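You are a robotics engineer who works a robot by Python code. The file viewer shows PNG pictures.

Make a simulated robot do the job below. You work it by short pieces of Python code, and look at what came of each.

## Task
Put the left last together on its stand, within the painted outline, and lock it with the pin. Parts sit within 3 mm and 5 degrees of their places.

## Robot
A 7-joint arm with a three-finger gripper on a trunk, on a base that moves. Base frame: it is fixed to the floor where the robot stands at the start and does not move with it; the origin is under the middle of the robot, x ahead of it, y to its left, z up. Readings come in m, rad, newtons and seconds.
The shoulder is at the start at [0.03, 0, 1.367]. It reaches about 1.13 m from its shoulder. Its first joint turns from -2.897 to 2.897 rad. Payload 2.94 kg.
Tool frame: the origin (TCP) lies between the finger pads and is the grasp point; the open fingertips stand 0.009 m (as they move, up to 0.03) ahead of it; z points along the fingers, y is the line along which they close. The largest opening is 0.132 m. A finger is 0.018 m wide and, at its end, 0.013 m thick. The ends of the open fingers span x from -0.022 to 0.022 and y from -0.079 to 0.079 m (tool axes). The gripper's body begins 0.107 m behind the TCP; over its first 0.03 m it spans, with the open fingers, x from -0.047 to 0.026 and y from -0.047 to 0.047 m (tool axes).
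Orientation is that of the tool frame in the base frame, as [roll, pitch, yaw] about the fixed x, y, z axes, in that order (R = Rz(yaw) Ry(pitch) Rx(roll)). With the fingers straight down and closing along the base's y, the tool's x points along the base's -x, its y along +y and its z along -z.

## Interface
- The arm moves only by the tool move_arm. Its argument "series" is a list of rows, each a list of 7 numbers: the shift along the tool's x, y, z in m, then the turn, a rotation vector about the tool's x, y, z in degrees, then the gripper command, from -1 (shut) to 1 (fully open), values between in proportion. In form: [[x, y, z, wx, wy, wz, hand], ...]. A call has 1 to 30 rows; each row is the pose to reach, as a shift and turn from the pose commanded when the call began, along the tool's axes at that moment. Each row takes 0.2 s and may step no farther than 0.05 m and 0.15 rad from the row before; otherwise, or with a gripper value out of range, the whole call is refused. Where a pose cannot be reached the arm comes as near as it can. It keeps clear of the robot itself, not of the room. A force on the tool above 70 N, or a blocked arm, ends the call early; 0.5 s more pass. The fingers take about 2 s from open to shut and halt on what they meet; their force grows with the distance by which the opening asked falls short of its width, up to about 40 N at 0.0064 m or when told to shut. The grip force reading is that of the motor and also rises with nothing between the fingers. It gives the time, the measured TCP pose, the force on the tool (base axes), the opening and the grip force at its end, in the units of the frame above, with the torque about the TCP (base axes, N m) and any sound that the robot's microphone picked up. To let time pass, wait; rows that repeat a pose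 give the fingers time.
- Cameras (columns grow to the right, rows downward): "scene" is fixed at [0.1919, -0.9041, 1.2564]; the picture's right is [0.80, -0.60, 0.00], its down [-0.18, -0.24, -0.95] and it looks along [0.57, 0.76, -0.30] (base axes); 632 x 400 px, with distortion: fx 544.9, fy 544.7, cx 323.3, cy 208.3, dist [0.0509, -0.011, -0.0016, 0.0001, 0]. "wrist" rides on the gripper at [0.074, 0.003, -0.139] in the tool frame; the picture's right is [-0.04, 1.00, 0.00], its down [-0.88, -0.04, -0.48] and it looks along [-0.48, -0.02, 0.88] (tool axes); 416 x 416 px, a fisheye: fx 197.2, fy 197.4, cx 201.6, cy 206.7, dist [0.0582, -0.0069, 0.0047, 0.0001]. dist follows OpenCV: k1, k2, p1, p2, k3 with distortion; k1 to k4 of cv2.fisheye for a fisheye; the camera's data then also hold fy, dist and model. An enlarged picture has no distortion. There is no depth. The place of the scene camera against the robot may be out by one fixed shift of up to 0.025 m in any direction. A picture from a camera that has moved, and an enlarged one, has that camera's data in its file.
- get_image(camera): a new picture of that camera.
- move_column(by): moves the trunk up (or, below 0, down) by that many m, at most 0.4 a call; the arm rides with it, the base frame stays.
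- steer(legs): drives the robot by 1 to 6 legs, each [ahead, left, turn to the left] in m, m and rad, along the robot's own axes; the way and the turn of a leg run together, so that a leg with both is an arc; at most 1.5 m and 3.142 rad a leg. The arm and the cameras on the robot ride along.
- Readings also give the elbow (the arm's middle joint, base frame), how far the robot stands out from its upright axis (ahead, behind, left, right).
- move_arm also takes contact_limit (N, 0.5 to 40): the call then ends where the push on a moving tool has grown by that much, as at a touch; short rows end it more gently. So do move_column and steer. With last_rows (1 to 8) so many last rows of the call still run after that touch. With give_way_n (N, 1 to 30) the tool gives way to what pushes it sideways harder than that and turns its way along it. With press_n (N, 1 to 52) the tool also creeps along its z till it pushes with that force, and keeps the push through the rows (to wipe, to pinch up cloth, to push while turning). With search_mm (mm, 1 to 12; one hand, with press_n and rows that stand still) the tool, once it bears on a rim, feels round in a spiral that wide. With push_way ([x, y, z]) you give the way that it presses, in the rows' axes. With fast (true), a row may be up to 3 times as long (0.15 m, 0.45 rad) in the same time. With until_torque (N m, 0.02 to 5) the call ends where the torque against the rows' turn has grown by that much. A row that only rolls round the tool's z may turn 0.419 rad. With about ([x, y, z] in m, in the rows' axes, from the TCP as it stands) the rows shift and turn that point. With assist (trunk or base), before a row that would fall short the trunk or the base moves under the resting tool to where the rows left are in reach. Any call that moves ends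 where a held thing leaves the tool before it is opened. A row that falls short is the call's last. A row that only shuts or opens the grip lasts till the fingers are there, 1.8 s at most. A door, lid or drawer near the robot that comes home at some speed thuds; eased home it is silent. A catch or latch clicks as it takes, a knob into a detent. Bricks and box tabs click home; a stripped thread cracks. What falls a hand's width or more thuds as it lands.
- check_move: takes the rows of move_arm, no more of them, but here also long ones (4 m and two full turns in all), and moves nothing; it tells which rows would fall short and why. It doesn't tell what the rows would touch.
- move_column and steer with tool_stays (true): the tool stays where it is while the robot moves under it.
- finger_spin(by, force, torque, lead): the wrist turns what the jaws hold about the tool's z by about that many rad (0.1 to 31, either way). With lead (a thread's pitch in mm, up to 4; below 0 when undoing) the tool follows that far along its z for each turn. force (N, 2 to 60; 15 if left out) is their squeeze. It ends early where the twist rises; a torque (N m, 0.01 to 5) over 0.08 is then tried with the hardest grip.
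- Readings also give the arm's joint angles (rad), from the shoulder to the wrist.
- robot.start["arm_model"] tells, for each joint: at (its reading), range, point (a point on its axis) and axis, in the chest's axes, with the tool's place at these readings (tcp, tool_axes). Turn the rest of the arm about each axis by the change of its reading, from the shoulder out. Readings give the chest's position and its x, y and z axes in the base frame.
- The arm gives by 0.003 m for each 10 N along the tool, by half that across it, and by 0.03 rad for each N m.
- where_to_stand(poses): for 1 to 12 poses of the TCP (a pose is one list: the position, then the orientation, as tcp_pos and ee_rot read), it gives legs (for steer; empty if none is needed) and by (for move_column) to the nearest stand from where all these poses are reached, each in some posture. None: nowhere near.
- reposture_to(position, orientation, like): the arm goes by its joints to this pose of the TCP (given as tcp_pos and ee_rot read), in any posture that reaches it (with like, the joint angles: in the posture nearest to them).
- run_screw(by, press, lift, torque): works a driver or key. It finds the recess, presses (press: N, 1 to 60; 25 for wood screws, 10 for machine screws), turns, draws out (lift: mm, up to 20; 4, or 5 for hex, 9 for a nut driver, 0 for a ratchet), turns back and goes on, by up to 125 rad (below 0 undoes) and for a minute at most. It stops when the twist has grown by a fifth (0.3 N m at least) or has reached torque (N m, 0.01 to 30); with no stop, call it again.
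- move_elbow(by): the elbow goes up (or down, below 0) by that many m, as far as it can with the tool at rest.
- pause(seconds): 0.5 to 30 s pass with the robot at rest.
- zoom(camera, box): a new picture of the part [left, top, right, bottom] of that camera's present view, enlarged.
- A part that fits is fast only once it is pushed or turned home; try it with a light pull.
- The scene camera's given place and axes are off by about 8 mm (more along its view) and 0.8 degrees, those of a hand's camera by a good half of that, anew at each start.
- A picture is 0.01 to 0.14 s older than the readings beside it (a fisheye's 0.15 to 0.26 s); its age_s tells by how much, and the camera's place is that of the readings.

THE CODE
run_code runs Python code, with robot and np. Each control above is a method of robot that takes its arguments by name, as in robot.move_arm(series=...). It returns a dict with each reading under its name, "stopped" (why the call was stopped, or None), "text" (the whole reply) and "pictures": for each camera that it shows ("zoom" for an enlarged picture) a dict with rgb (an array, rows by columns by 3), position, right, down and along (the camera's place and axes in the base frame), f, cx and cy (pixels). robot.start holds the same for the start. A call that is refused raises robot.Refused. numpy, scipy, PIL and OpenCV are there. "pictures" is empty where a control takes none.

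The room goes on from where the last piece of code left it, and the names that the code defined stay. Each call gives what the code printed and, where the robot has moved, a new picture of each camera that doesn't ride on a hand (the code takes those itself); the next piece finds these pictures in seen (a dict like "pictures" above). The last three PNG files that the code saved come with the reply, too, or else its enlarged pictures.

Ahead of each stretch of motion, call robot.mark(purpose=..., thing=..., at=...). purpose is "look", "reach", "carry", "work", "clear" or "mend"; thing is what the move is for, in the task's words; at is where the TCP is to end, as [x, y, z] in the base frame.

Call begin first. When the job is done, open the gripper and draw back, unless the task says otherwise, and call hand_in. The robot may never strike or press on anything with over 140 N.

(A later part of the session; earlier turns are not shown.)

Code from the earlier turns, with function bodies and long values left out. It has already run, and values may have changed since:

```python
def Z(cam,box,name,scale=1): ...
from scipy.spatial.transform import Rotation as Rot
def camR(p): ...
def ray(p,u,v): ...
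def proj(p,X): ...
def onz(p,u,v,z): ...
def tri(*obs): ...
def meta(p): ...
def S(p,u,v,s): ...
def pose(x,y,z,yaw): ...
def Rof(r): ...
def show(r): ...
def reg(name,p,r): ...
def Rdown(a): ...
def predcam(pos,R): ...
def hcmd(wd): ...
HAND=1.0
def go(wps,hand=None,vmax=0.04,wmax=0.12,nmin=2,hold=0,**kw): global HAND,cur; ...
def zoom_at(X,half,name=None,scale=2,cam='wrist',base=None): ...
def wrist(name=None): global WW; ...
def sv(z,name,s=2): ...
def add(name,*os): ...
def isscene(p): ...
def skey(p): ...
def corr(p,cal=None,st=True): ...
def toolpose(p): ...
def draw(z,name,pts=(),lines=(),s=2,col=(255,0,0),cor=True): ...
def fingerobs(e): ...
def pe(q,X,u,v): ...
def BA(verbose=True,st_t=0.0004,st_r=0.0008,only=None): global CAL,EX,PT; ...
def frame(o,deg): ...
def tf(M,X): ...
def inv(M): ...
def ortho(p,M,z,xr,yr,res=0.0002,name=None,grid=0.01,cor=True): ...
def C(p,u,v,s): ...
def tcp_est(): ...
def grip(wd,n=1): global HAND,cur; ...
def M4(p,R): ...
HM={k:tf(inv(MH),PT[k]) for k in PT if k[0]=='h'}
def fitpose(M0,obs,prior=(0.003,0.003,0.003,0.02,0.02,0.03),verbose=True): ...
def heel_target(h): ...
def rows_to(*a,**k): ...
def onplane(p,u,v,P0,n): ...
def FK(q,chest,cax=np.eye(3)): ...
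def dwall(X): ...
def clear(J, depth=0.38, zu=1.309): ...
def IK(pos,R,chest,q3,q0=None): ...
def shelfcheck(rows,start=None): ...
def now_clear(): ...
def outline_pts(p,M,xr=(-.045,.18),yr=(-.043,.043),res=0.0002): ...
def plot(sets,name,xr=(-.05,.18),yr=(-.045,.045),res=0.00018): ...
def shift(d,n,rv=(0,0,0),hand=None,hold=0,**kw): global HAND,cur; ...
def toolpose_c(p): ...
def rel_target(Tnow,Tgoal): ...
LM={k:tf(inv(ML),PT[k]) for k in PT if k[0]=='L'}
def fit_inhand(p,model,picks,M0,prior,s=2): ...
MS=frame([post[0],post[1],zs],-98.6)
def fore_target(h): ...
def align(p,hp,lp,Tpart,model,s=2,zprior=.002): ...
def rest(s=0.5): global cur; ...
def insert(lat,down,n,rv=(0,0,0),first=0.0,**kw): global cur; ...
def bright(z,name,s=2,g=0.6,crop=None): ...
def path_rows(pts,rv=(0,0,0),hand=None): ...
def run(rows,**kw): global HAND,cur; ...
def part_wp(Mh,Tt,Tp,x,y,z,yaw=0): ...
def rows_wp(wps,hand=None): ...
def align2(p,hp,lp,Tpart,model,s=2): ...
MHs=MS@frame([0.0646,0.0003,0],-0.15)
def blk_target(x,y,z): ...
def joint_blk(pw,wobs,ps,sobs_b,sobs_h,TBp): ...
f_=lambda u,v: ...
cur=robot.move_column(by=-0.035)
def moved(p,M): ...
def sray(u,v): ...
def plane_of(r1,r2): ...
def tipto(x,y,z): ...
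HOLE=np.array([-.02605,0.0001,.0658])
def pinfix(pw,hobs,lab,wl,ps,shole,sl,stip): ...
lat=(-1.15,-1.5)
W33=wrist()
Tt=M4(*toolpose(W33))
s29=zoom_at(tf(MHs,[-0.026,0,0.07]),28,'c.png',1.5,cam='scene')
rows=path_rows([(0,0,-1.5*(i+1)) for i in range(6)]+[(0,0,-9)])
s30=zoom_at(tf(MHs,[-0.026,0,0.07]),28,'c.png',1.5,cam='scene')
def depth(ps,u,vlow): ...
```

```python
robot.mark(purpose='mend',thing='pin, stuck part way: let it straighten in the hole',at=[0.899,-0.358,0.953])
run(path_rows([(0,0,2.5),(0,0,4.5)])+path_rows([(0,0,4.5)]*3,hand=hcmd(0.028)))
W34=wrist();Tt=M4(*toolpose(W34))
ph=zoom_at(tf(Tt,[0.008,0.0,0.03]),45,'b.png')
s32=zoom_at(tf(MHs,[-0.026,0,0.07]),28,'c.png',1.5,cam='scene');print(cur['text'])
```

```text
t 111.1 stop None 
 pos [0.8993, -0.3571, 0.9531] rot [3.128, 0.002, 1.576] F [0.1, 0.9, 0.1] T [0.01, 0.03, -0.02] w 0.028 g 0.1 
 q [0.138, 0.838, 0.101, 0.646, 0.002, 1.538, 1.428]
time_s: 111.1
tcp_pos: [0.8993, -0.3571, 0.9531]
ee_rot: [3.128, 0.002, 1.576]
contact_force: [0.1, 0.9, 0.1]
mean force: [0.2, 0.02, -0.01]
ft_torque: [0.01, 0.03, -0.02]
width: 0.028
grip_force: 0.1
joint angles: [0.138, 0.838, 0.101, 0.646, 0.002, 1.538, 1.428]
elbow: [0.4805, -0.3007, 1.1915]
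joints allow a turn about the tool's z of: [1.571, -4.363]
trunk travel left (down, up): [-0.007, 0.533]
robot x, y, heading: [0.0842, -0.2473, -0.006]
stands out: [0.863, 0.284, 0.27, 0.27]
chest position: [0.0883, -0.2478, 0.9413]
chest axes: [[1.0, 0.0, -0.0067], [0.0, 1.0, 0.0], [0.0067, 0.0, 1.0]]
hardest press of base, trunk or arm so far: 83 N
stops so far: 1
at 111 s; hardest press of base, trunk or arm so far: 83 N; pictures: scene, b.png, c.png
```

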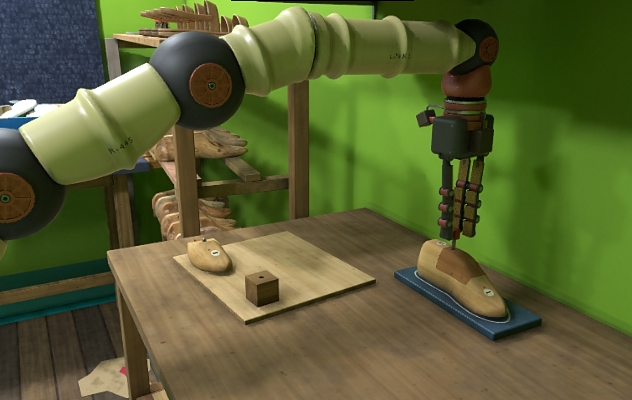

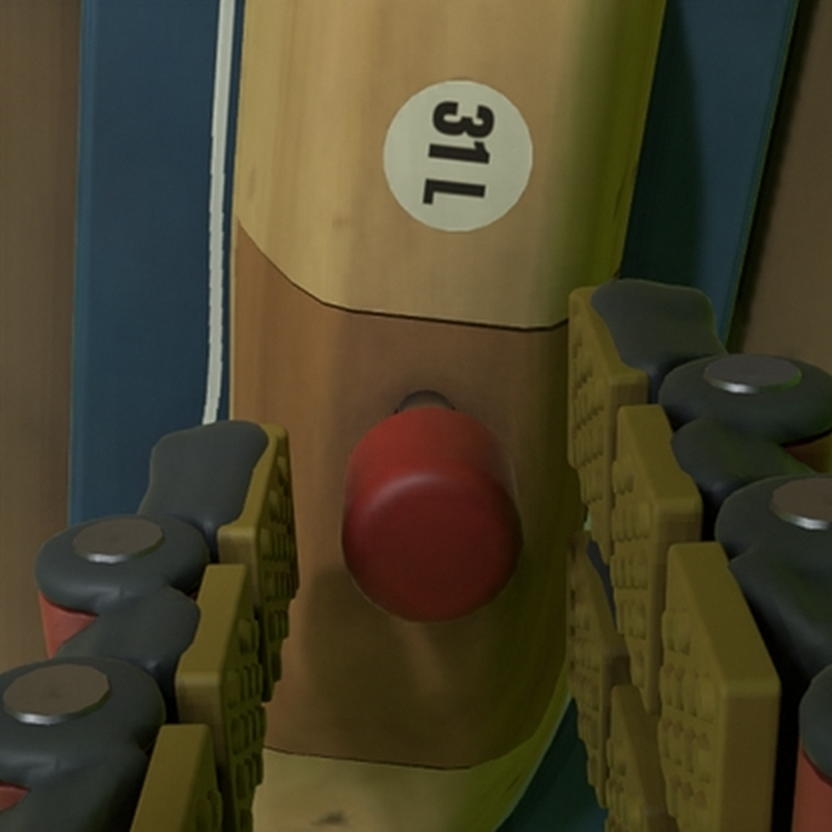

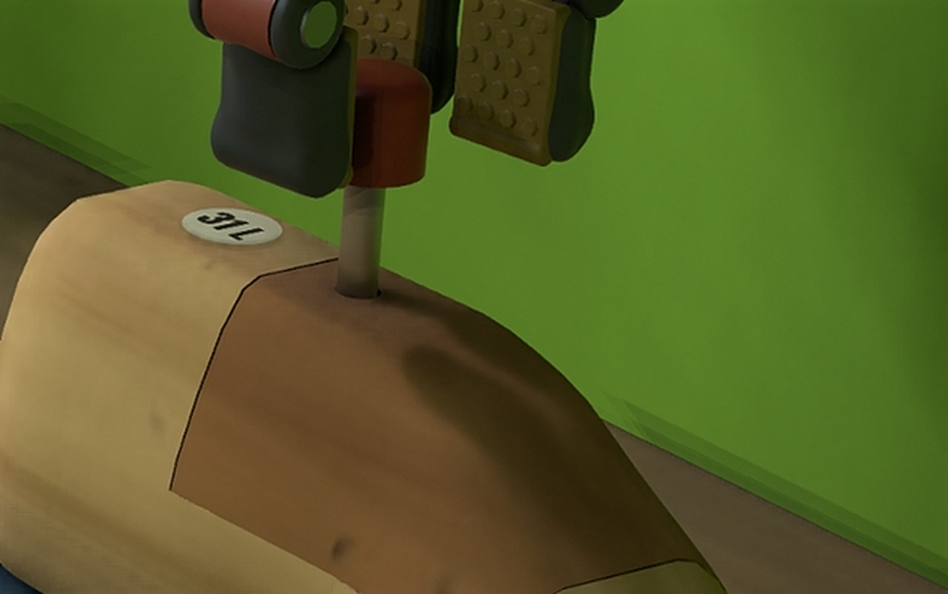

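```python
robot.mark(purpose='work',thing='pin, pushed home',at=[0.899,-0.358,0.932])
rv=np.degrees(Rot.from_matrix(Rof(cur).T@Rdown(90.3)).as_rotvec());print(rv)
r_=[0,-0.0003,0,*map(float,rv*0.8)]
run([r_+[HAND]]+[r_+[-1.0]]*2)
run([[0,0,0,0,0,0,HAND]]*10,press_n=17);print(cur['text'])
s33=zoom_at(tf(MHs,[-0.026,0,0.07]),28,'c.png',1.5,cam='scene')
```

```text
[ 0.7788  0.1146 -0.0011]
t 112.6 stop None 
 pos [0.9006, -0.3562, 0.9535] rot [-3.137, -0.009, 1.576] F [-1.0, 0.1, -0.4] T [0.07, 0.1, -0.02] w 0.0167 g 39.9 
 q [0.14, 0.86, 0.087, 0.625, 0.009, 1.567, 1.424]
t 115.1 stop None 
 pos [0.8982, -0.3569, 0.9325] rot [-3.141, -0.006, 1.576] F [-2.9, 0.9, 10.8] T [0.07, 0.09, -0.02] w 0.0167 g 40.2 
 q [0.14, 0.848, 0.113, 0.654, 0.009, 1.52, 1.426]
time_s: 115.1
tcp_pos: [0.8982, -0.3569, 0.9325]
ee_rot: [-3.141, -0.006, 1.576]
contact_force: [-2.9, 0.9, 10.8]
mean force: [-1.8, 0.46, 9.27]
ft_torque: [0.07, 0.09, -0.02]
width: 0.0167
grip_force: 40.2
joint angles: [0.14, 0.848, 0.113, 0.654, 0.009, 1.52, 1.426]
elbow: [0.4804, -0.3024, 1.1855]
joints allow a turn about the tool's z of: [1.571, -4.363]
trunk travel left (down, up): [-0.007, 0.533]
robot x, y, heading: [0.0842, -0.2473, -0.006]
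stands out: [0.864, 0.284, 0.27, 0.27]
chest position: [0.0867, -0.2484, 0.9418]
chest axes: [[1.0, 0.0, -0.005], [0.0, 1.0, -0.0003], [0.005, 0.0003, 1.0]]
hardest press of base, trunk or arm so far: 83 N
stops so far: 1
at 115 s; hardest press of base, trunk or arm so far: 83 N; pictures: scene, c.png
```

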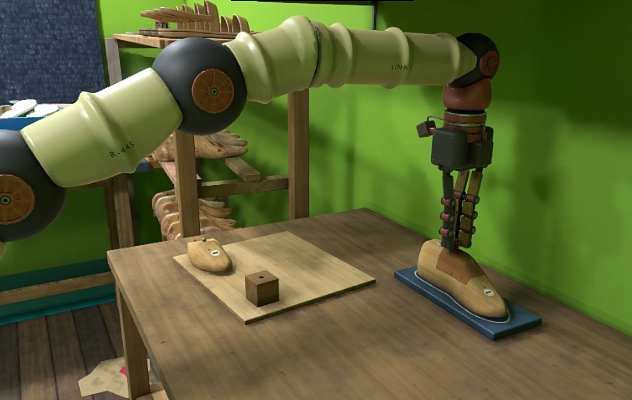

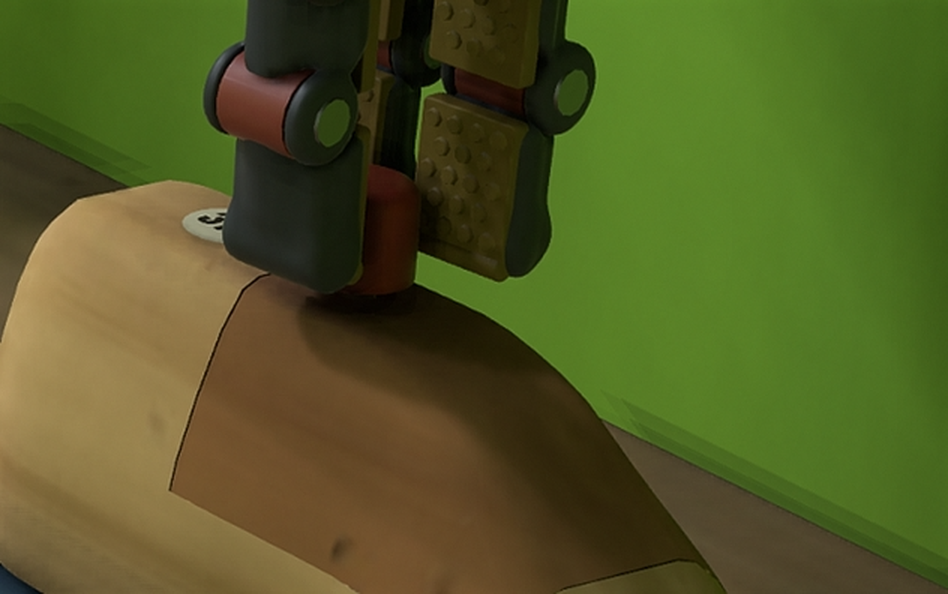

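```python
run([[0,0,0,0,0,0,HAND]]*7,press_n=20);print(cur['text'])
s34=zoom_at(tf(MHs,[-0.026,0,0.07]),20,'c.png',1.5,cam='scene')
```

```text
t 116.6 stop None 
 pos [0.8983, -0.3559, 0.9319] rot [3.137, -0.004, 1.575] F [-2.2, 0.0, 19.4] T [0.03, 0.13, 0.03] w 0.0167 g 40.2 
 q [0.14, 0.848, 0.119, 0.658, 0.007, 1.51, 1.426]
time_s: 116.6
tcp_pos: [0.8983, -0.3559, 0.9319]
ee_rot: [3.137, -0.004, 1.575]
contact_force: [-2.2, 0.0, 19.4]
mean force: [-2.17, 0.67, 15.93]
ft_torque: [0.03, 0.13, 0.03]
width: 0.0167
grip_force: 40.2
joint angles: [0.14, 0.848, 0.119, 0.658, 0.007, 1.51, 1.426]
elbow: [0.4828, -0.301, 1.1833]
joints allow a turn about the tool's z of: [1.571, -4.363]
trunk travel left (down, up): [-0.007, 0.533]
robot x, y, heading: [0.0842, -0.2473, -0.006]
stands out: [0.863, 0.284, 0.27, 0.27]
chest position: [0.0855, -0.2485, 0.9432]
chest axes: [[1.0, 0.0, -0.0034], [0.0, 1.0, -0.0005], [0.0034, 0.0005, 1.0]]
heard: snap
hardest press of base, trunk or arm so far: 83 N
stops so far: 1
at 117 s; hardest press of base, trunk or arm so far: 83 N; pictures: scene, c.png
```

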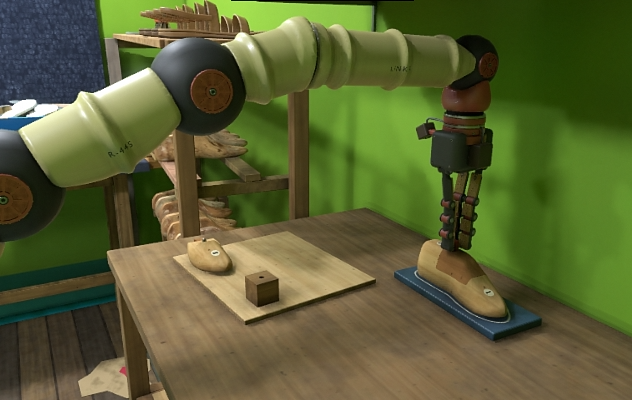

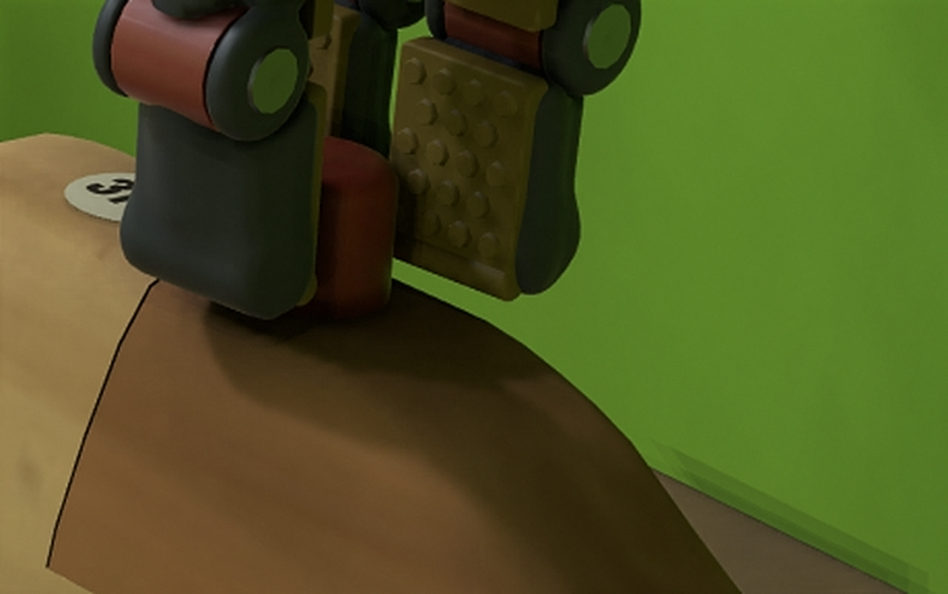

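```python
def gap(ps,u,vlow,ref=s32):
    qs=moved(corr(ps),inv(MHs));n=qs['position']-HOLE;n[2]=0;n/=np.linalg.norm(n)
    qr=moved(corr(ref),inv(MHs));o=pe(qr,HOLE,*S(ref,357.5,292,1.5)[1:])*qs['f']/qr['f'];a=S(ps,u,vlow,1.5)
    return (onplane(qs,a[1]+o[0],a[2]+o[1],HOLE+n*0.009,n)[2]-HOLE[2])*1000
print('gap',gap(s34,328,321))
robot.mark(purpose='clear',thing='pin',at=[0.899,-0.357,0.934])
run(path_rows([(0,0,3),(0,0,6),(0,0,8)])+path_rows([(0,0,8.5)]*2,hand=hcmd(0.045)))
W35=wrist();Tt=M4(*toolpose(W35))
pi_=zoom_at(tf(Tt,[0.008,0.0,0.03]),55,'b.png')
s35=zoom_at(tf(MHs,[-0.026,0,0.07]),20,'c.png',1.5,cam='scene')
```

```text
gap 0.10846583840276591
t 118.3 stop None 
 pos [0.8988, -0.3565, 0.9262] rot [3.139, -0.005, 1.576] F [-0.7, 0.9, 1.0] T [0.01, 0.01, 0.02] w 0.0451 g 0.1 
 q [0.14, 0.829, 0.131, 0.681, 0.007, 1.494, 1.426]
at 118 s; hardest press of base, trunk or arm so far: 83 N; pictures: scene, b.png, c.png
```

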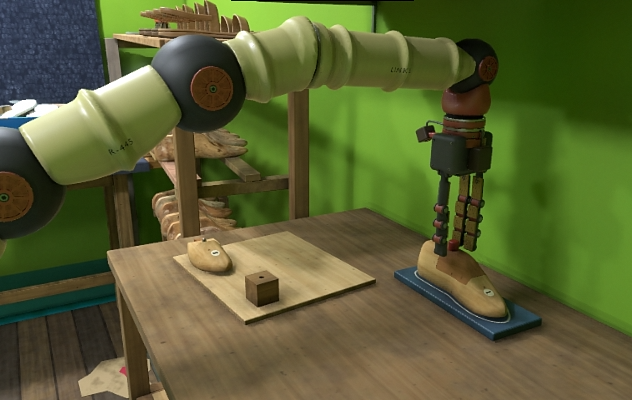

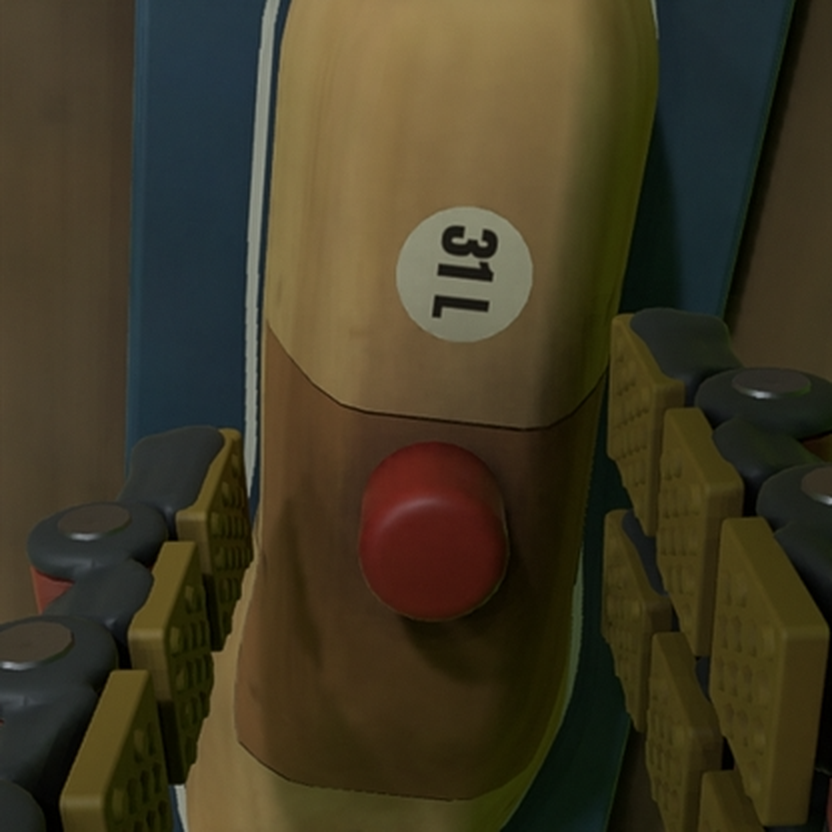

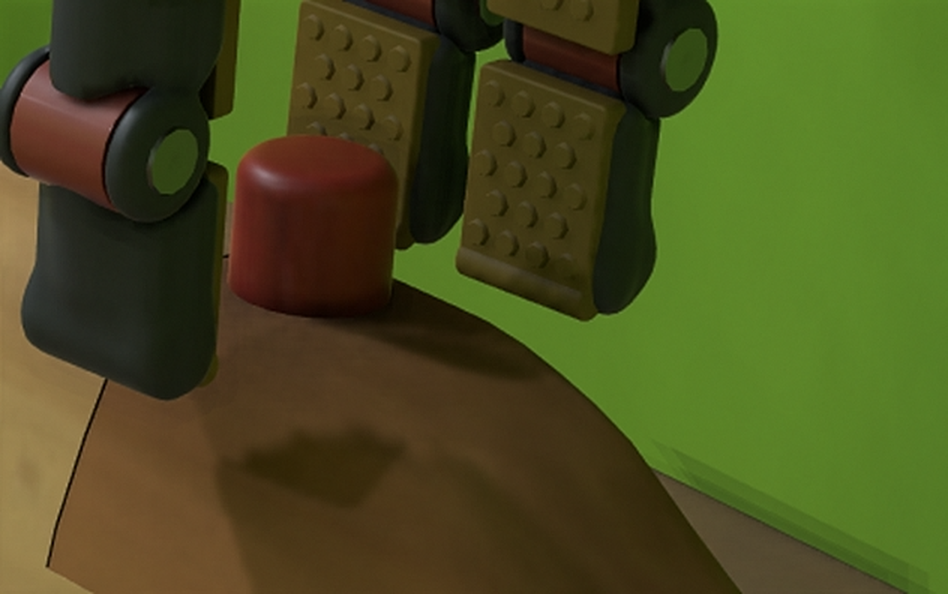

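```python
print('gap',gap(s35,322,317))
p0=np.array(cur['tcp_pos']);R0=Rof(cur)
robot.mark(purpose='clear',thing='left last',at=[0.66,-0.36,0.98])
wp=[(p0+[0,0,0.02],R0),(p0+[-0.01,0,0.03],R0),([0.83,-0.357,0.95],R0),([0.74,-0.36,0.952],R0),([0.66,-0.36,0.98],R0)]
rows=rows_to(wp,vmax=0.02,hand=1.0);print(len(rows),shelfcheck(rows),robot.check_move(series=rows)['text'])
print(np.array([p0+R0@np.array(r[:3]) for r in rows]))
```

```text
gap 0.5138062419575984
16 [np.float64(0.078), np.float64(0.062)] every row is in reach
[[ 0.8987 -0.3565  0.9328]
 [ 0.8964 -0.3565  0.9456]
 [ 0.8813 -0.3566  0.9549]
 [ 0.8626 -0.3567  0.9534]
 [ 0.8439 -0.3569  0.9515]
 [ 0.8252 -0.3572  0.9503]
 [ 0.8065 -0.3578  0.9505]
 [ 0.7877 -0.3584  0.9509]
 [ 0.769  -0.359   0.9514]
 [ 0.7502 -0.3597  0.9519]
 [ 0.7318 -0.36    0.955 ]
 [ 0.714  -0.36    0.9611]
 [ 0.6963 -0.36    0.9673]
 [ 0.6786 -0.36    0.9735]
 [ 0.6662 -0.36    0.9778]
 [ 0.66   -0.36    0.98  ]]
at 118 s; hardest press of base, trunk or arm so far: 83 N; pictures: scene
```

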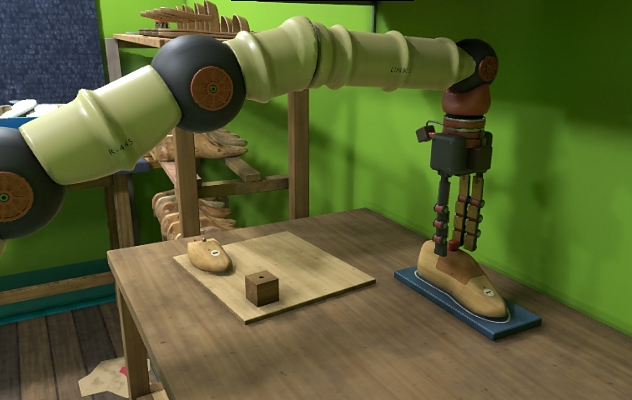

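```python
run(rows);now_clear();print(cur['text'])
W36=wrist()
fz=zoom_at(tf(MHs,[0.0,0,0.035]),48,'a.png',1.5,cam='scene')
fw=zoom_at(tf(MHs,[0.0,0,0.03]),62,'b.png')
ft=Z('scene',[165,205,385,335],'c.png',1.5)
```

```text
t 122.0 stop None 
 pos [0.6621, -0.3591, 0.9809] rot [3.137, -0.005, 1.576] F [0.2, 1.1, 0.1] T [-0.02, 0.04, -0.02] w 0.1316 g 0.0 
 q [0.202, 0.068, 0.391, 1.445, 0.007, 1.232, 1.361]
shelf clearance of axis 0.082 chest z 0.942
time_s: 122.0
tcp_pos: [0.6621, -0.3591, 0.9809]
ee_rot: [3.137, -0.005, 1.576]
contact_force: [0.2, 1.1, 0.1]
ft_torque: [-0.02, 0.04, -0.02]
width: 0.1316
grip_force: 0.0
joint angles: [0.202, 0.068, 0.391, 1.445, 0.007, 1.232, 1.361]
elbow: [0.2596, -0.2802, 1.3478]
joints allow a turn about the tool's z of: [1.571, -4.363]
trunk travel left (down, up): [-0.007, 0.533]
robot x, y, heading: [0.0842, -0.2473, -0.006]
stands out: [0.668, 0.284, 0.27, 0.27]
chest position: [0.0844, -0.2481, 0.942]
chest axes: [[1.0, 0.0, -0.0041], [0.0, 1.0, -0.0001], [0.0041, 0.0001, 1.0]]
hardest press of base, trunk or arm so far: 83 N
stops so far: 1
at 122 s; hardest press of base, trunk or arm so far: 83 N; pictures: scene, a.png, b.png, c.png
```

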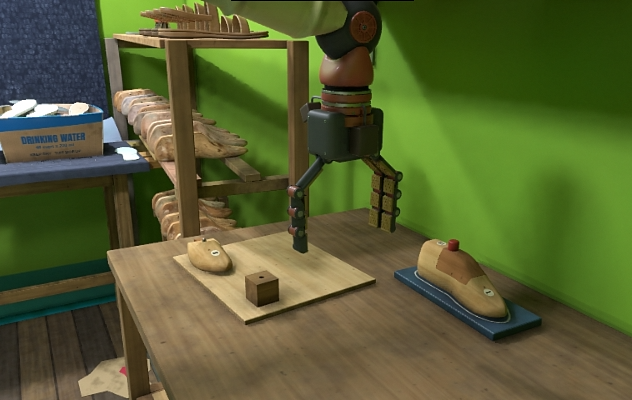

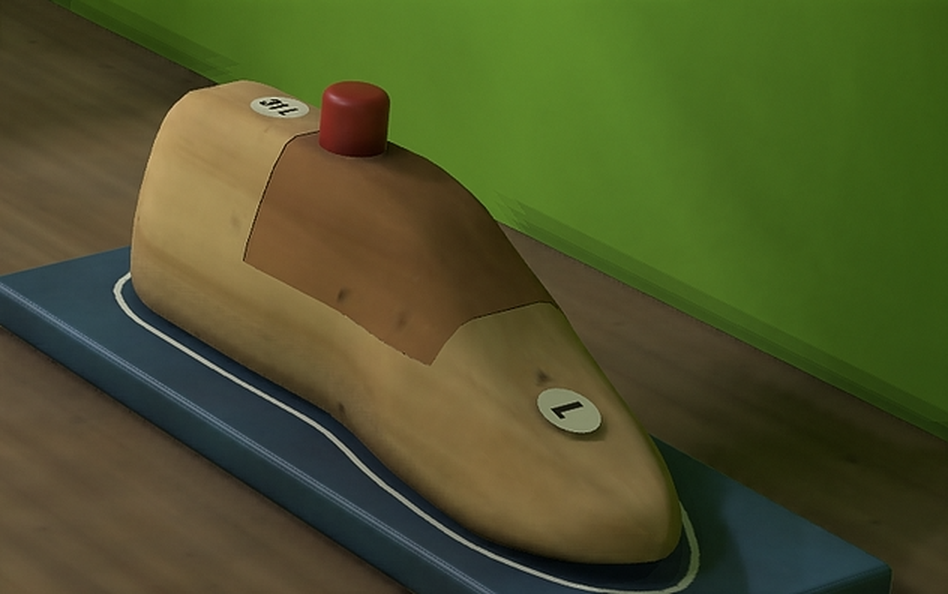

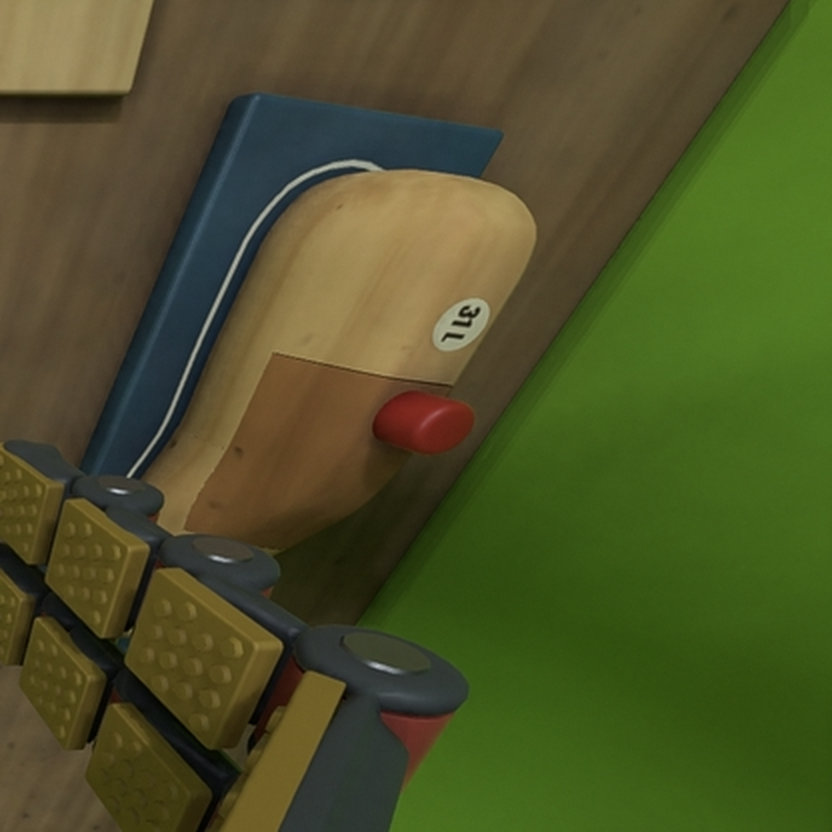

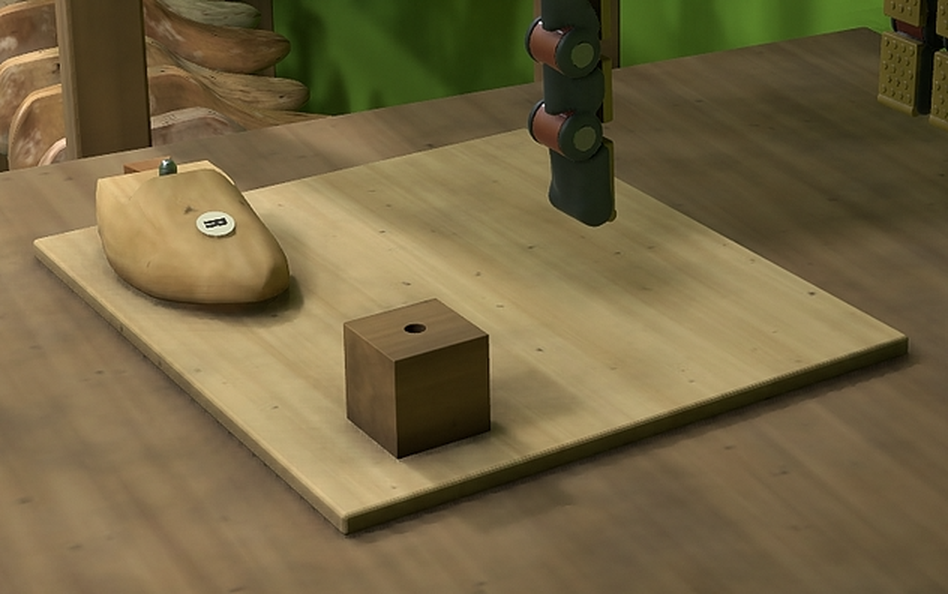

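```python
qs=moved(corr(fz),inv(MS@frame([0.0646,0,0],0)))
for nm,X,u,v in [('heel label',HM['heel label'],279,107),('block rear corner',HM['hstep2'],244,260),('block front corner',LM['L step']+[.0003,0,0],431,365),('L label',LM['L label']+[.0003,0,0],569,411)]:
    print(nm,'off by mm',(pe(qs,X,*S(fz,u,v,1.5)[1:])/qs['f']*930).round(2))
print('pin head gap mm',gap(fz,358,156.5))
```

```text
heel label off by mm [0.   0.59]
block rear corner off by mm [-1.08  0.66]
block front corner off by mm [0.02 0.75]
L label off by mm [0.43 0.22]
pin head gap mm 0.6138221115856435
at 122 s; hardest press of base, trunk or arm so far: 83 N; pictures: none, as the robot has not moved
```

Request:
hand_in()

```text
Handed in.
```

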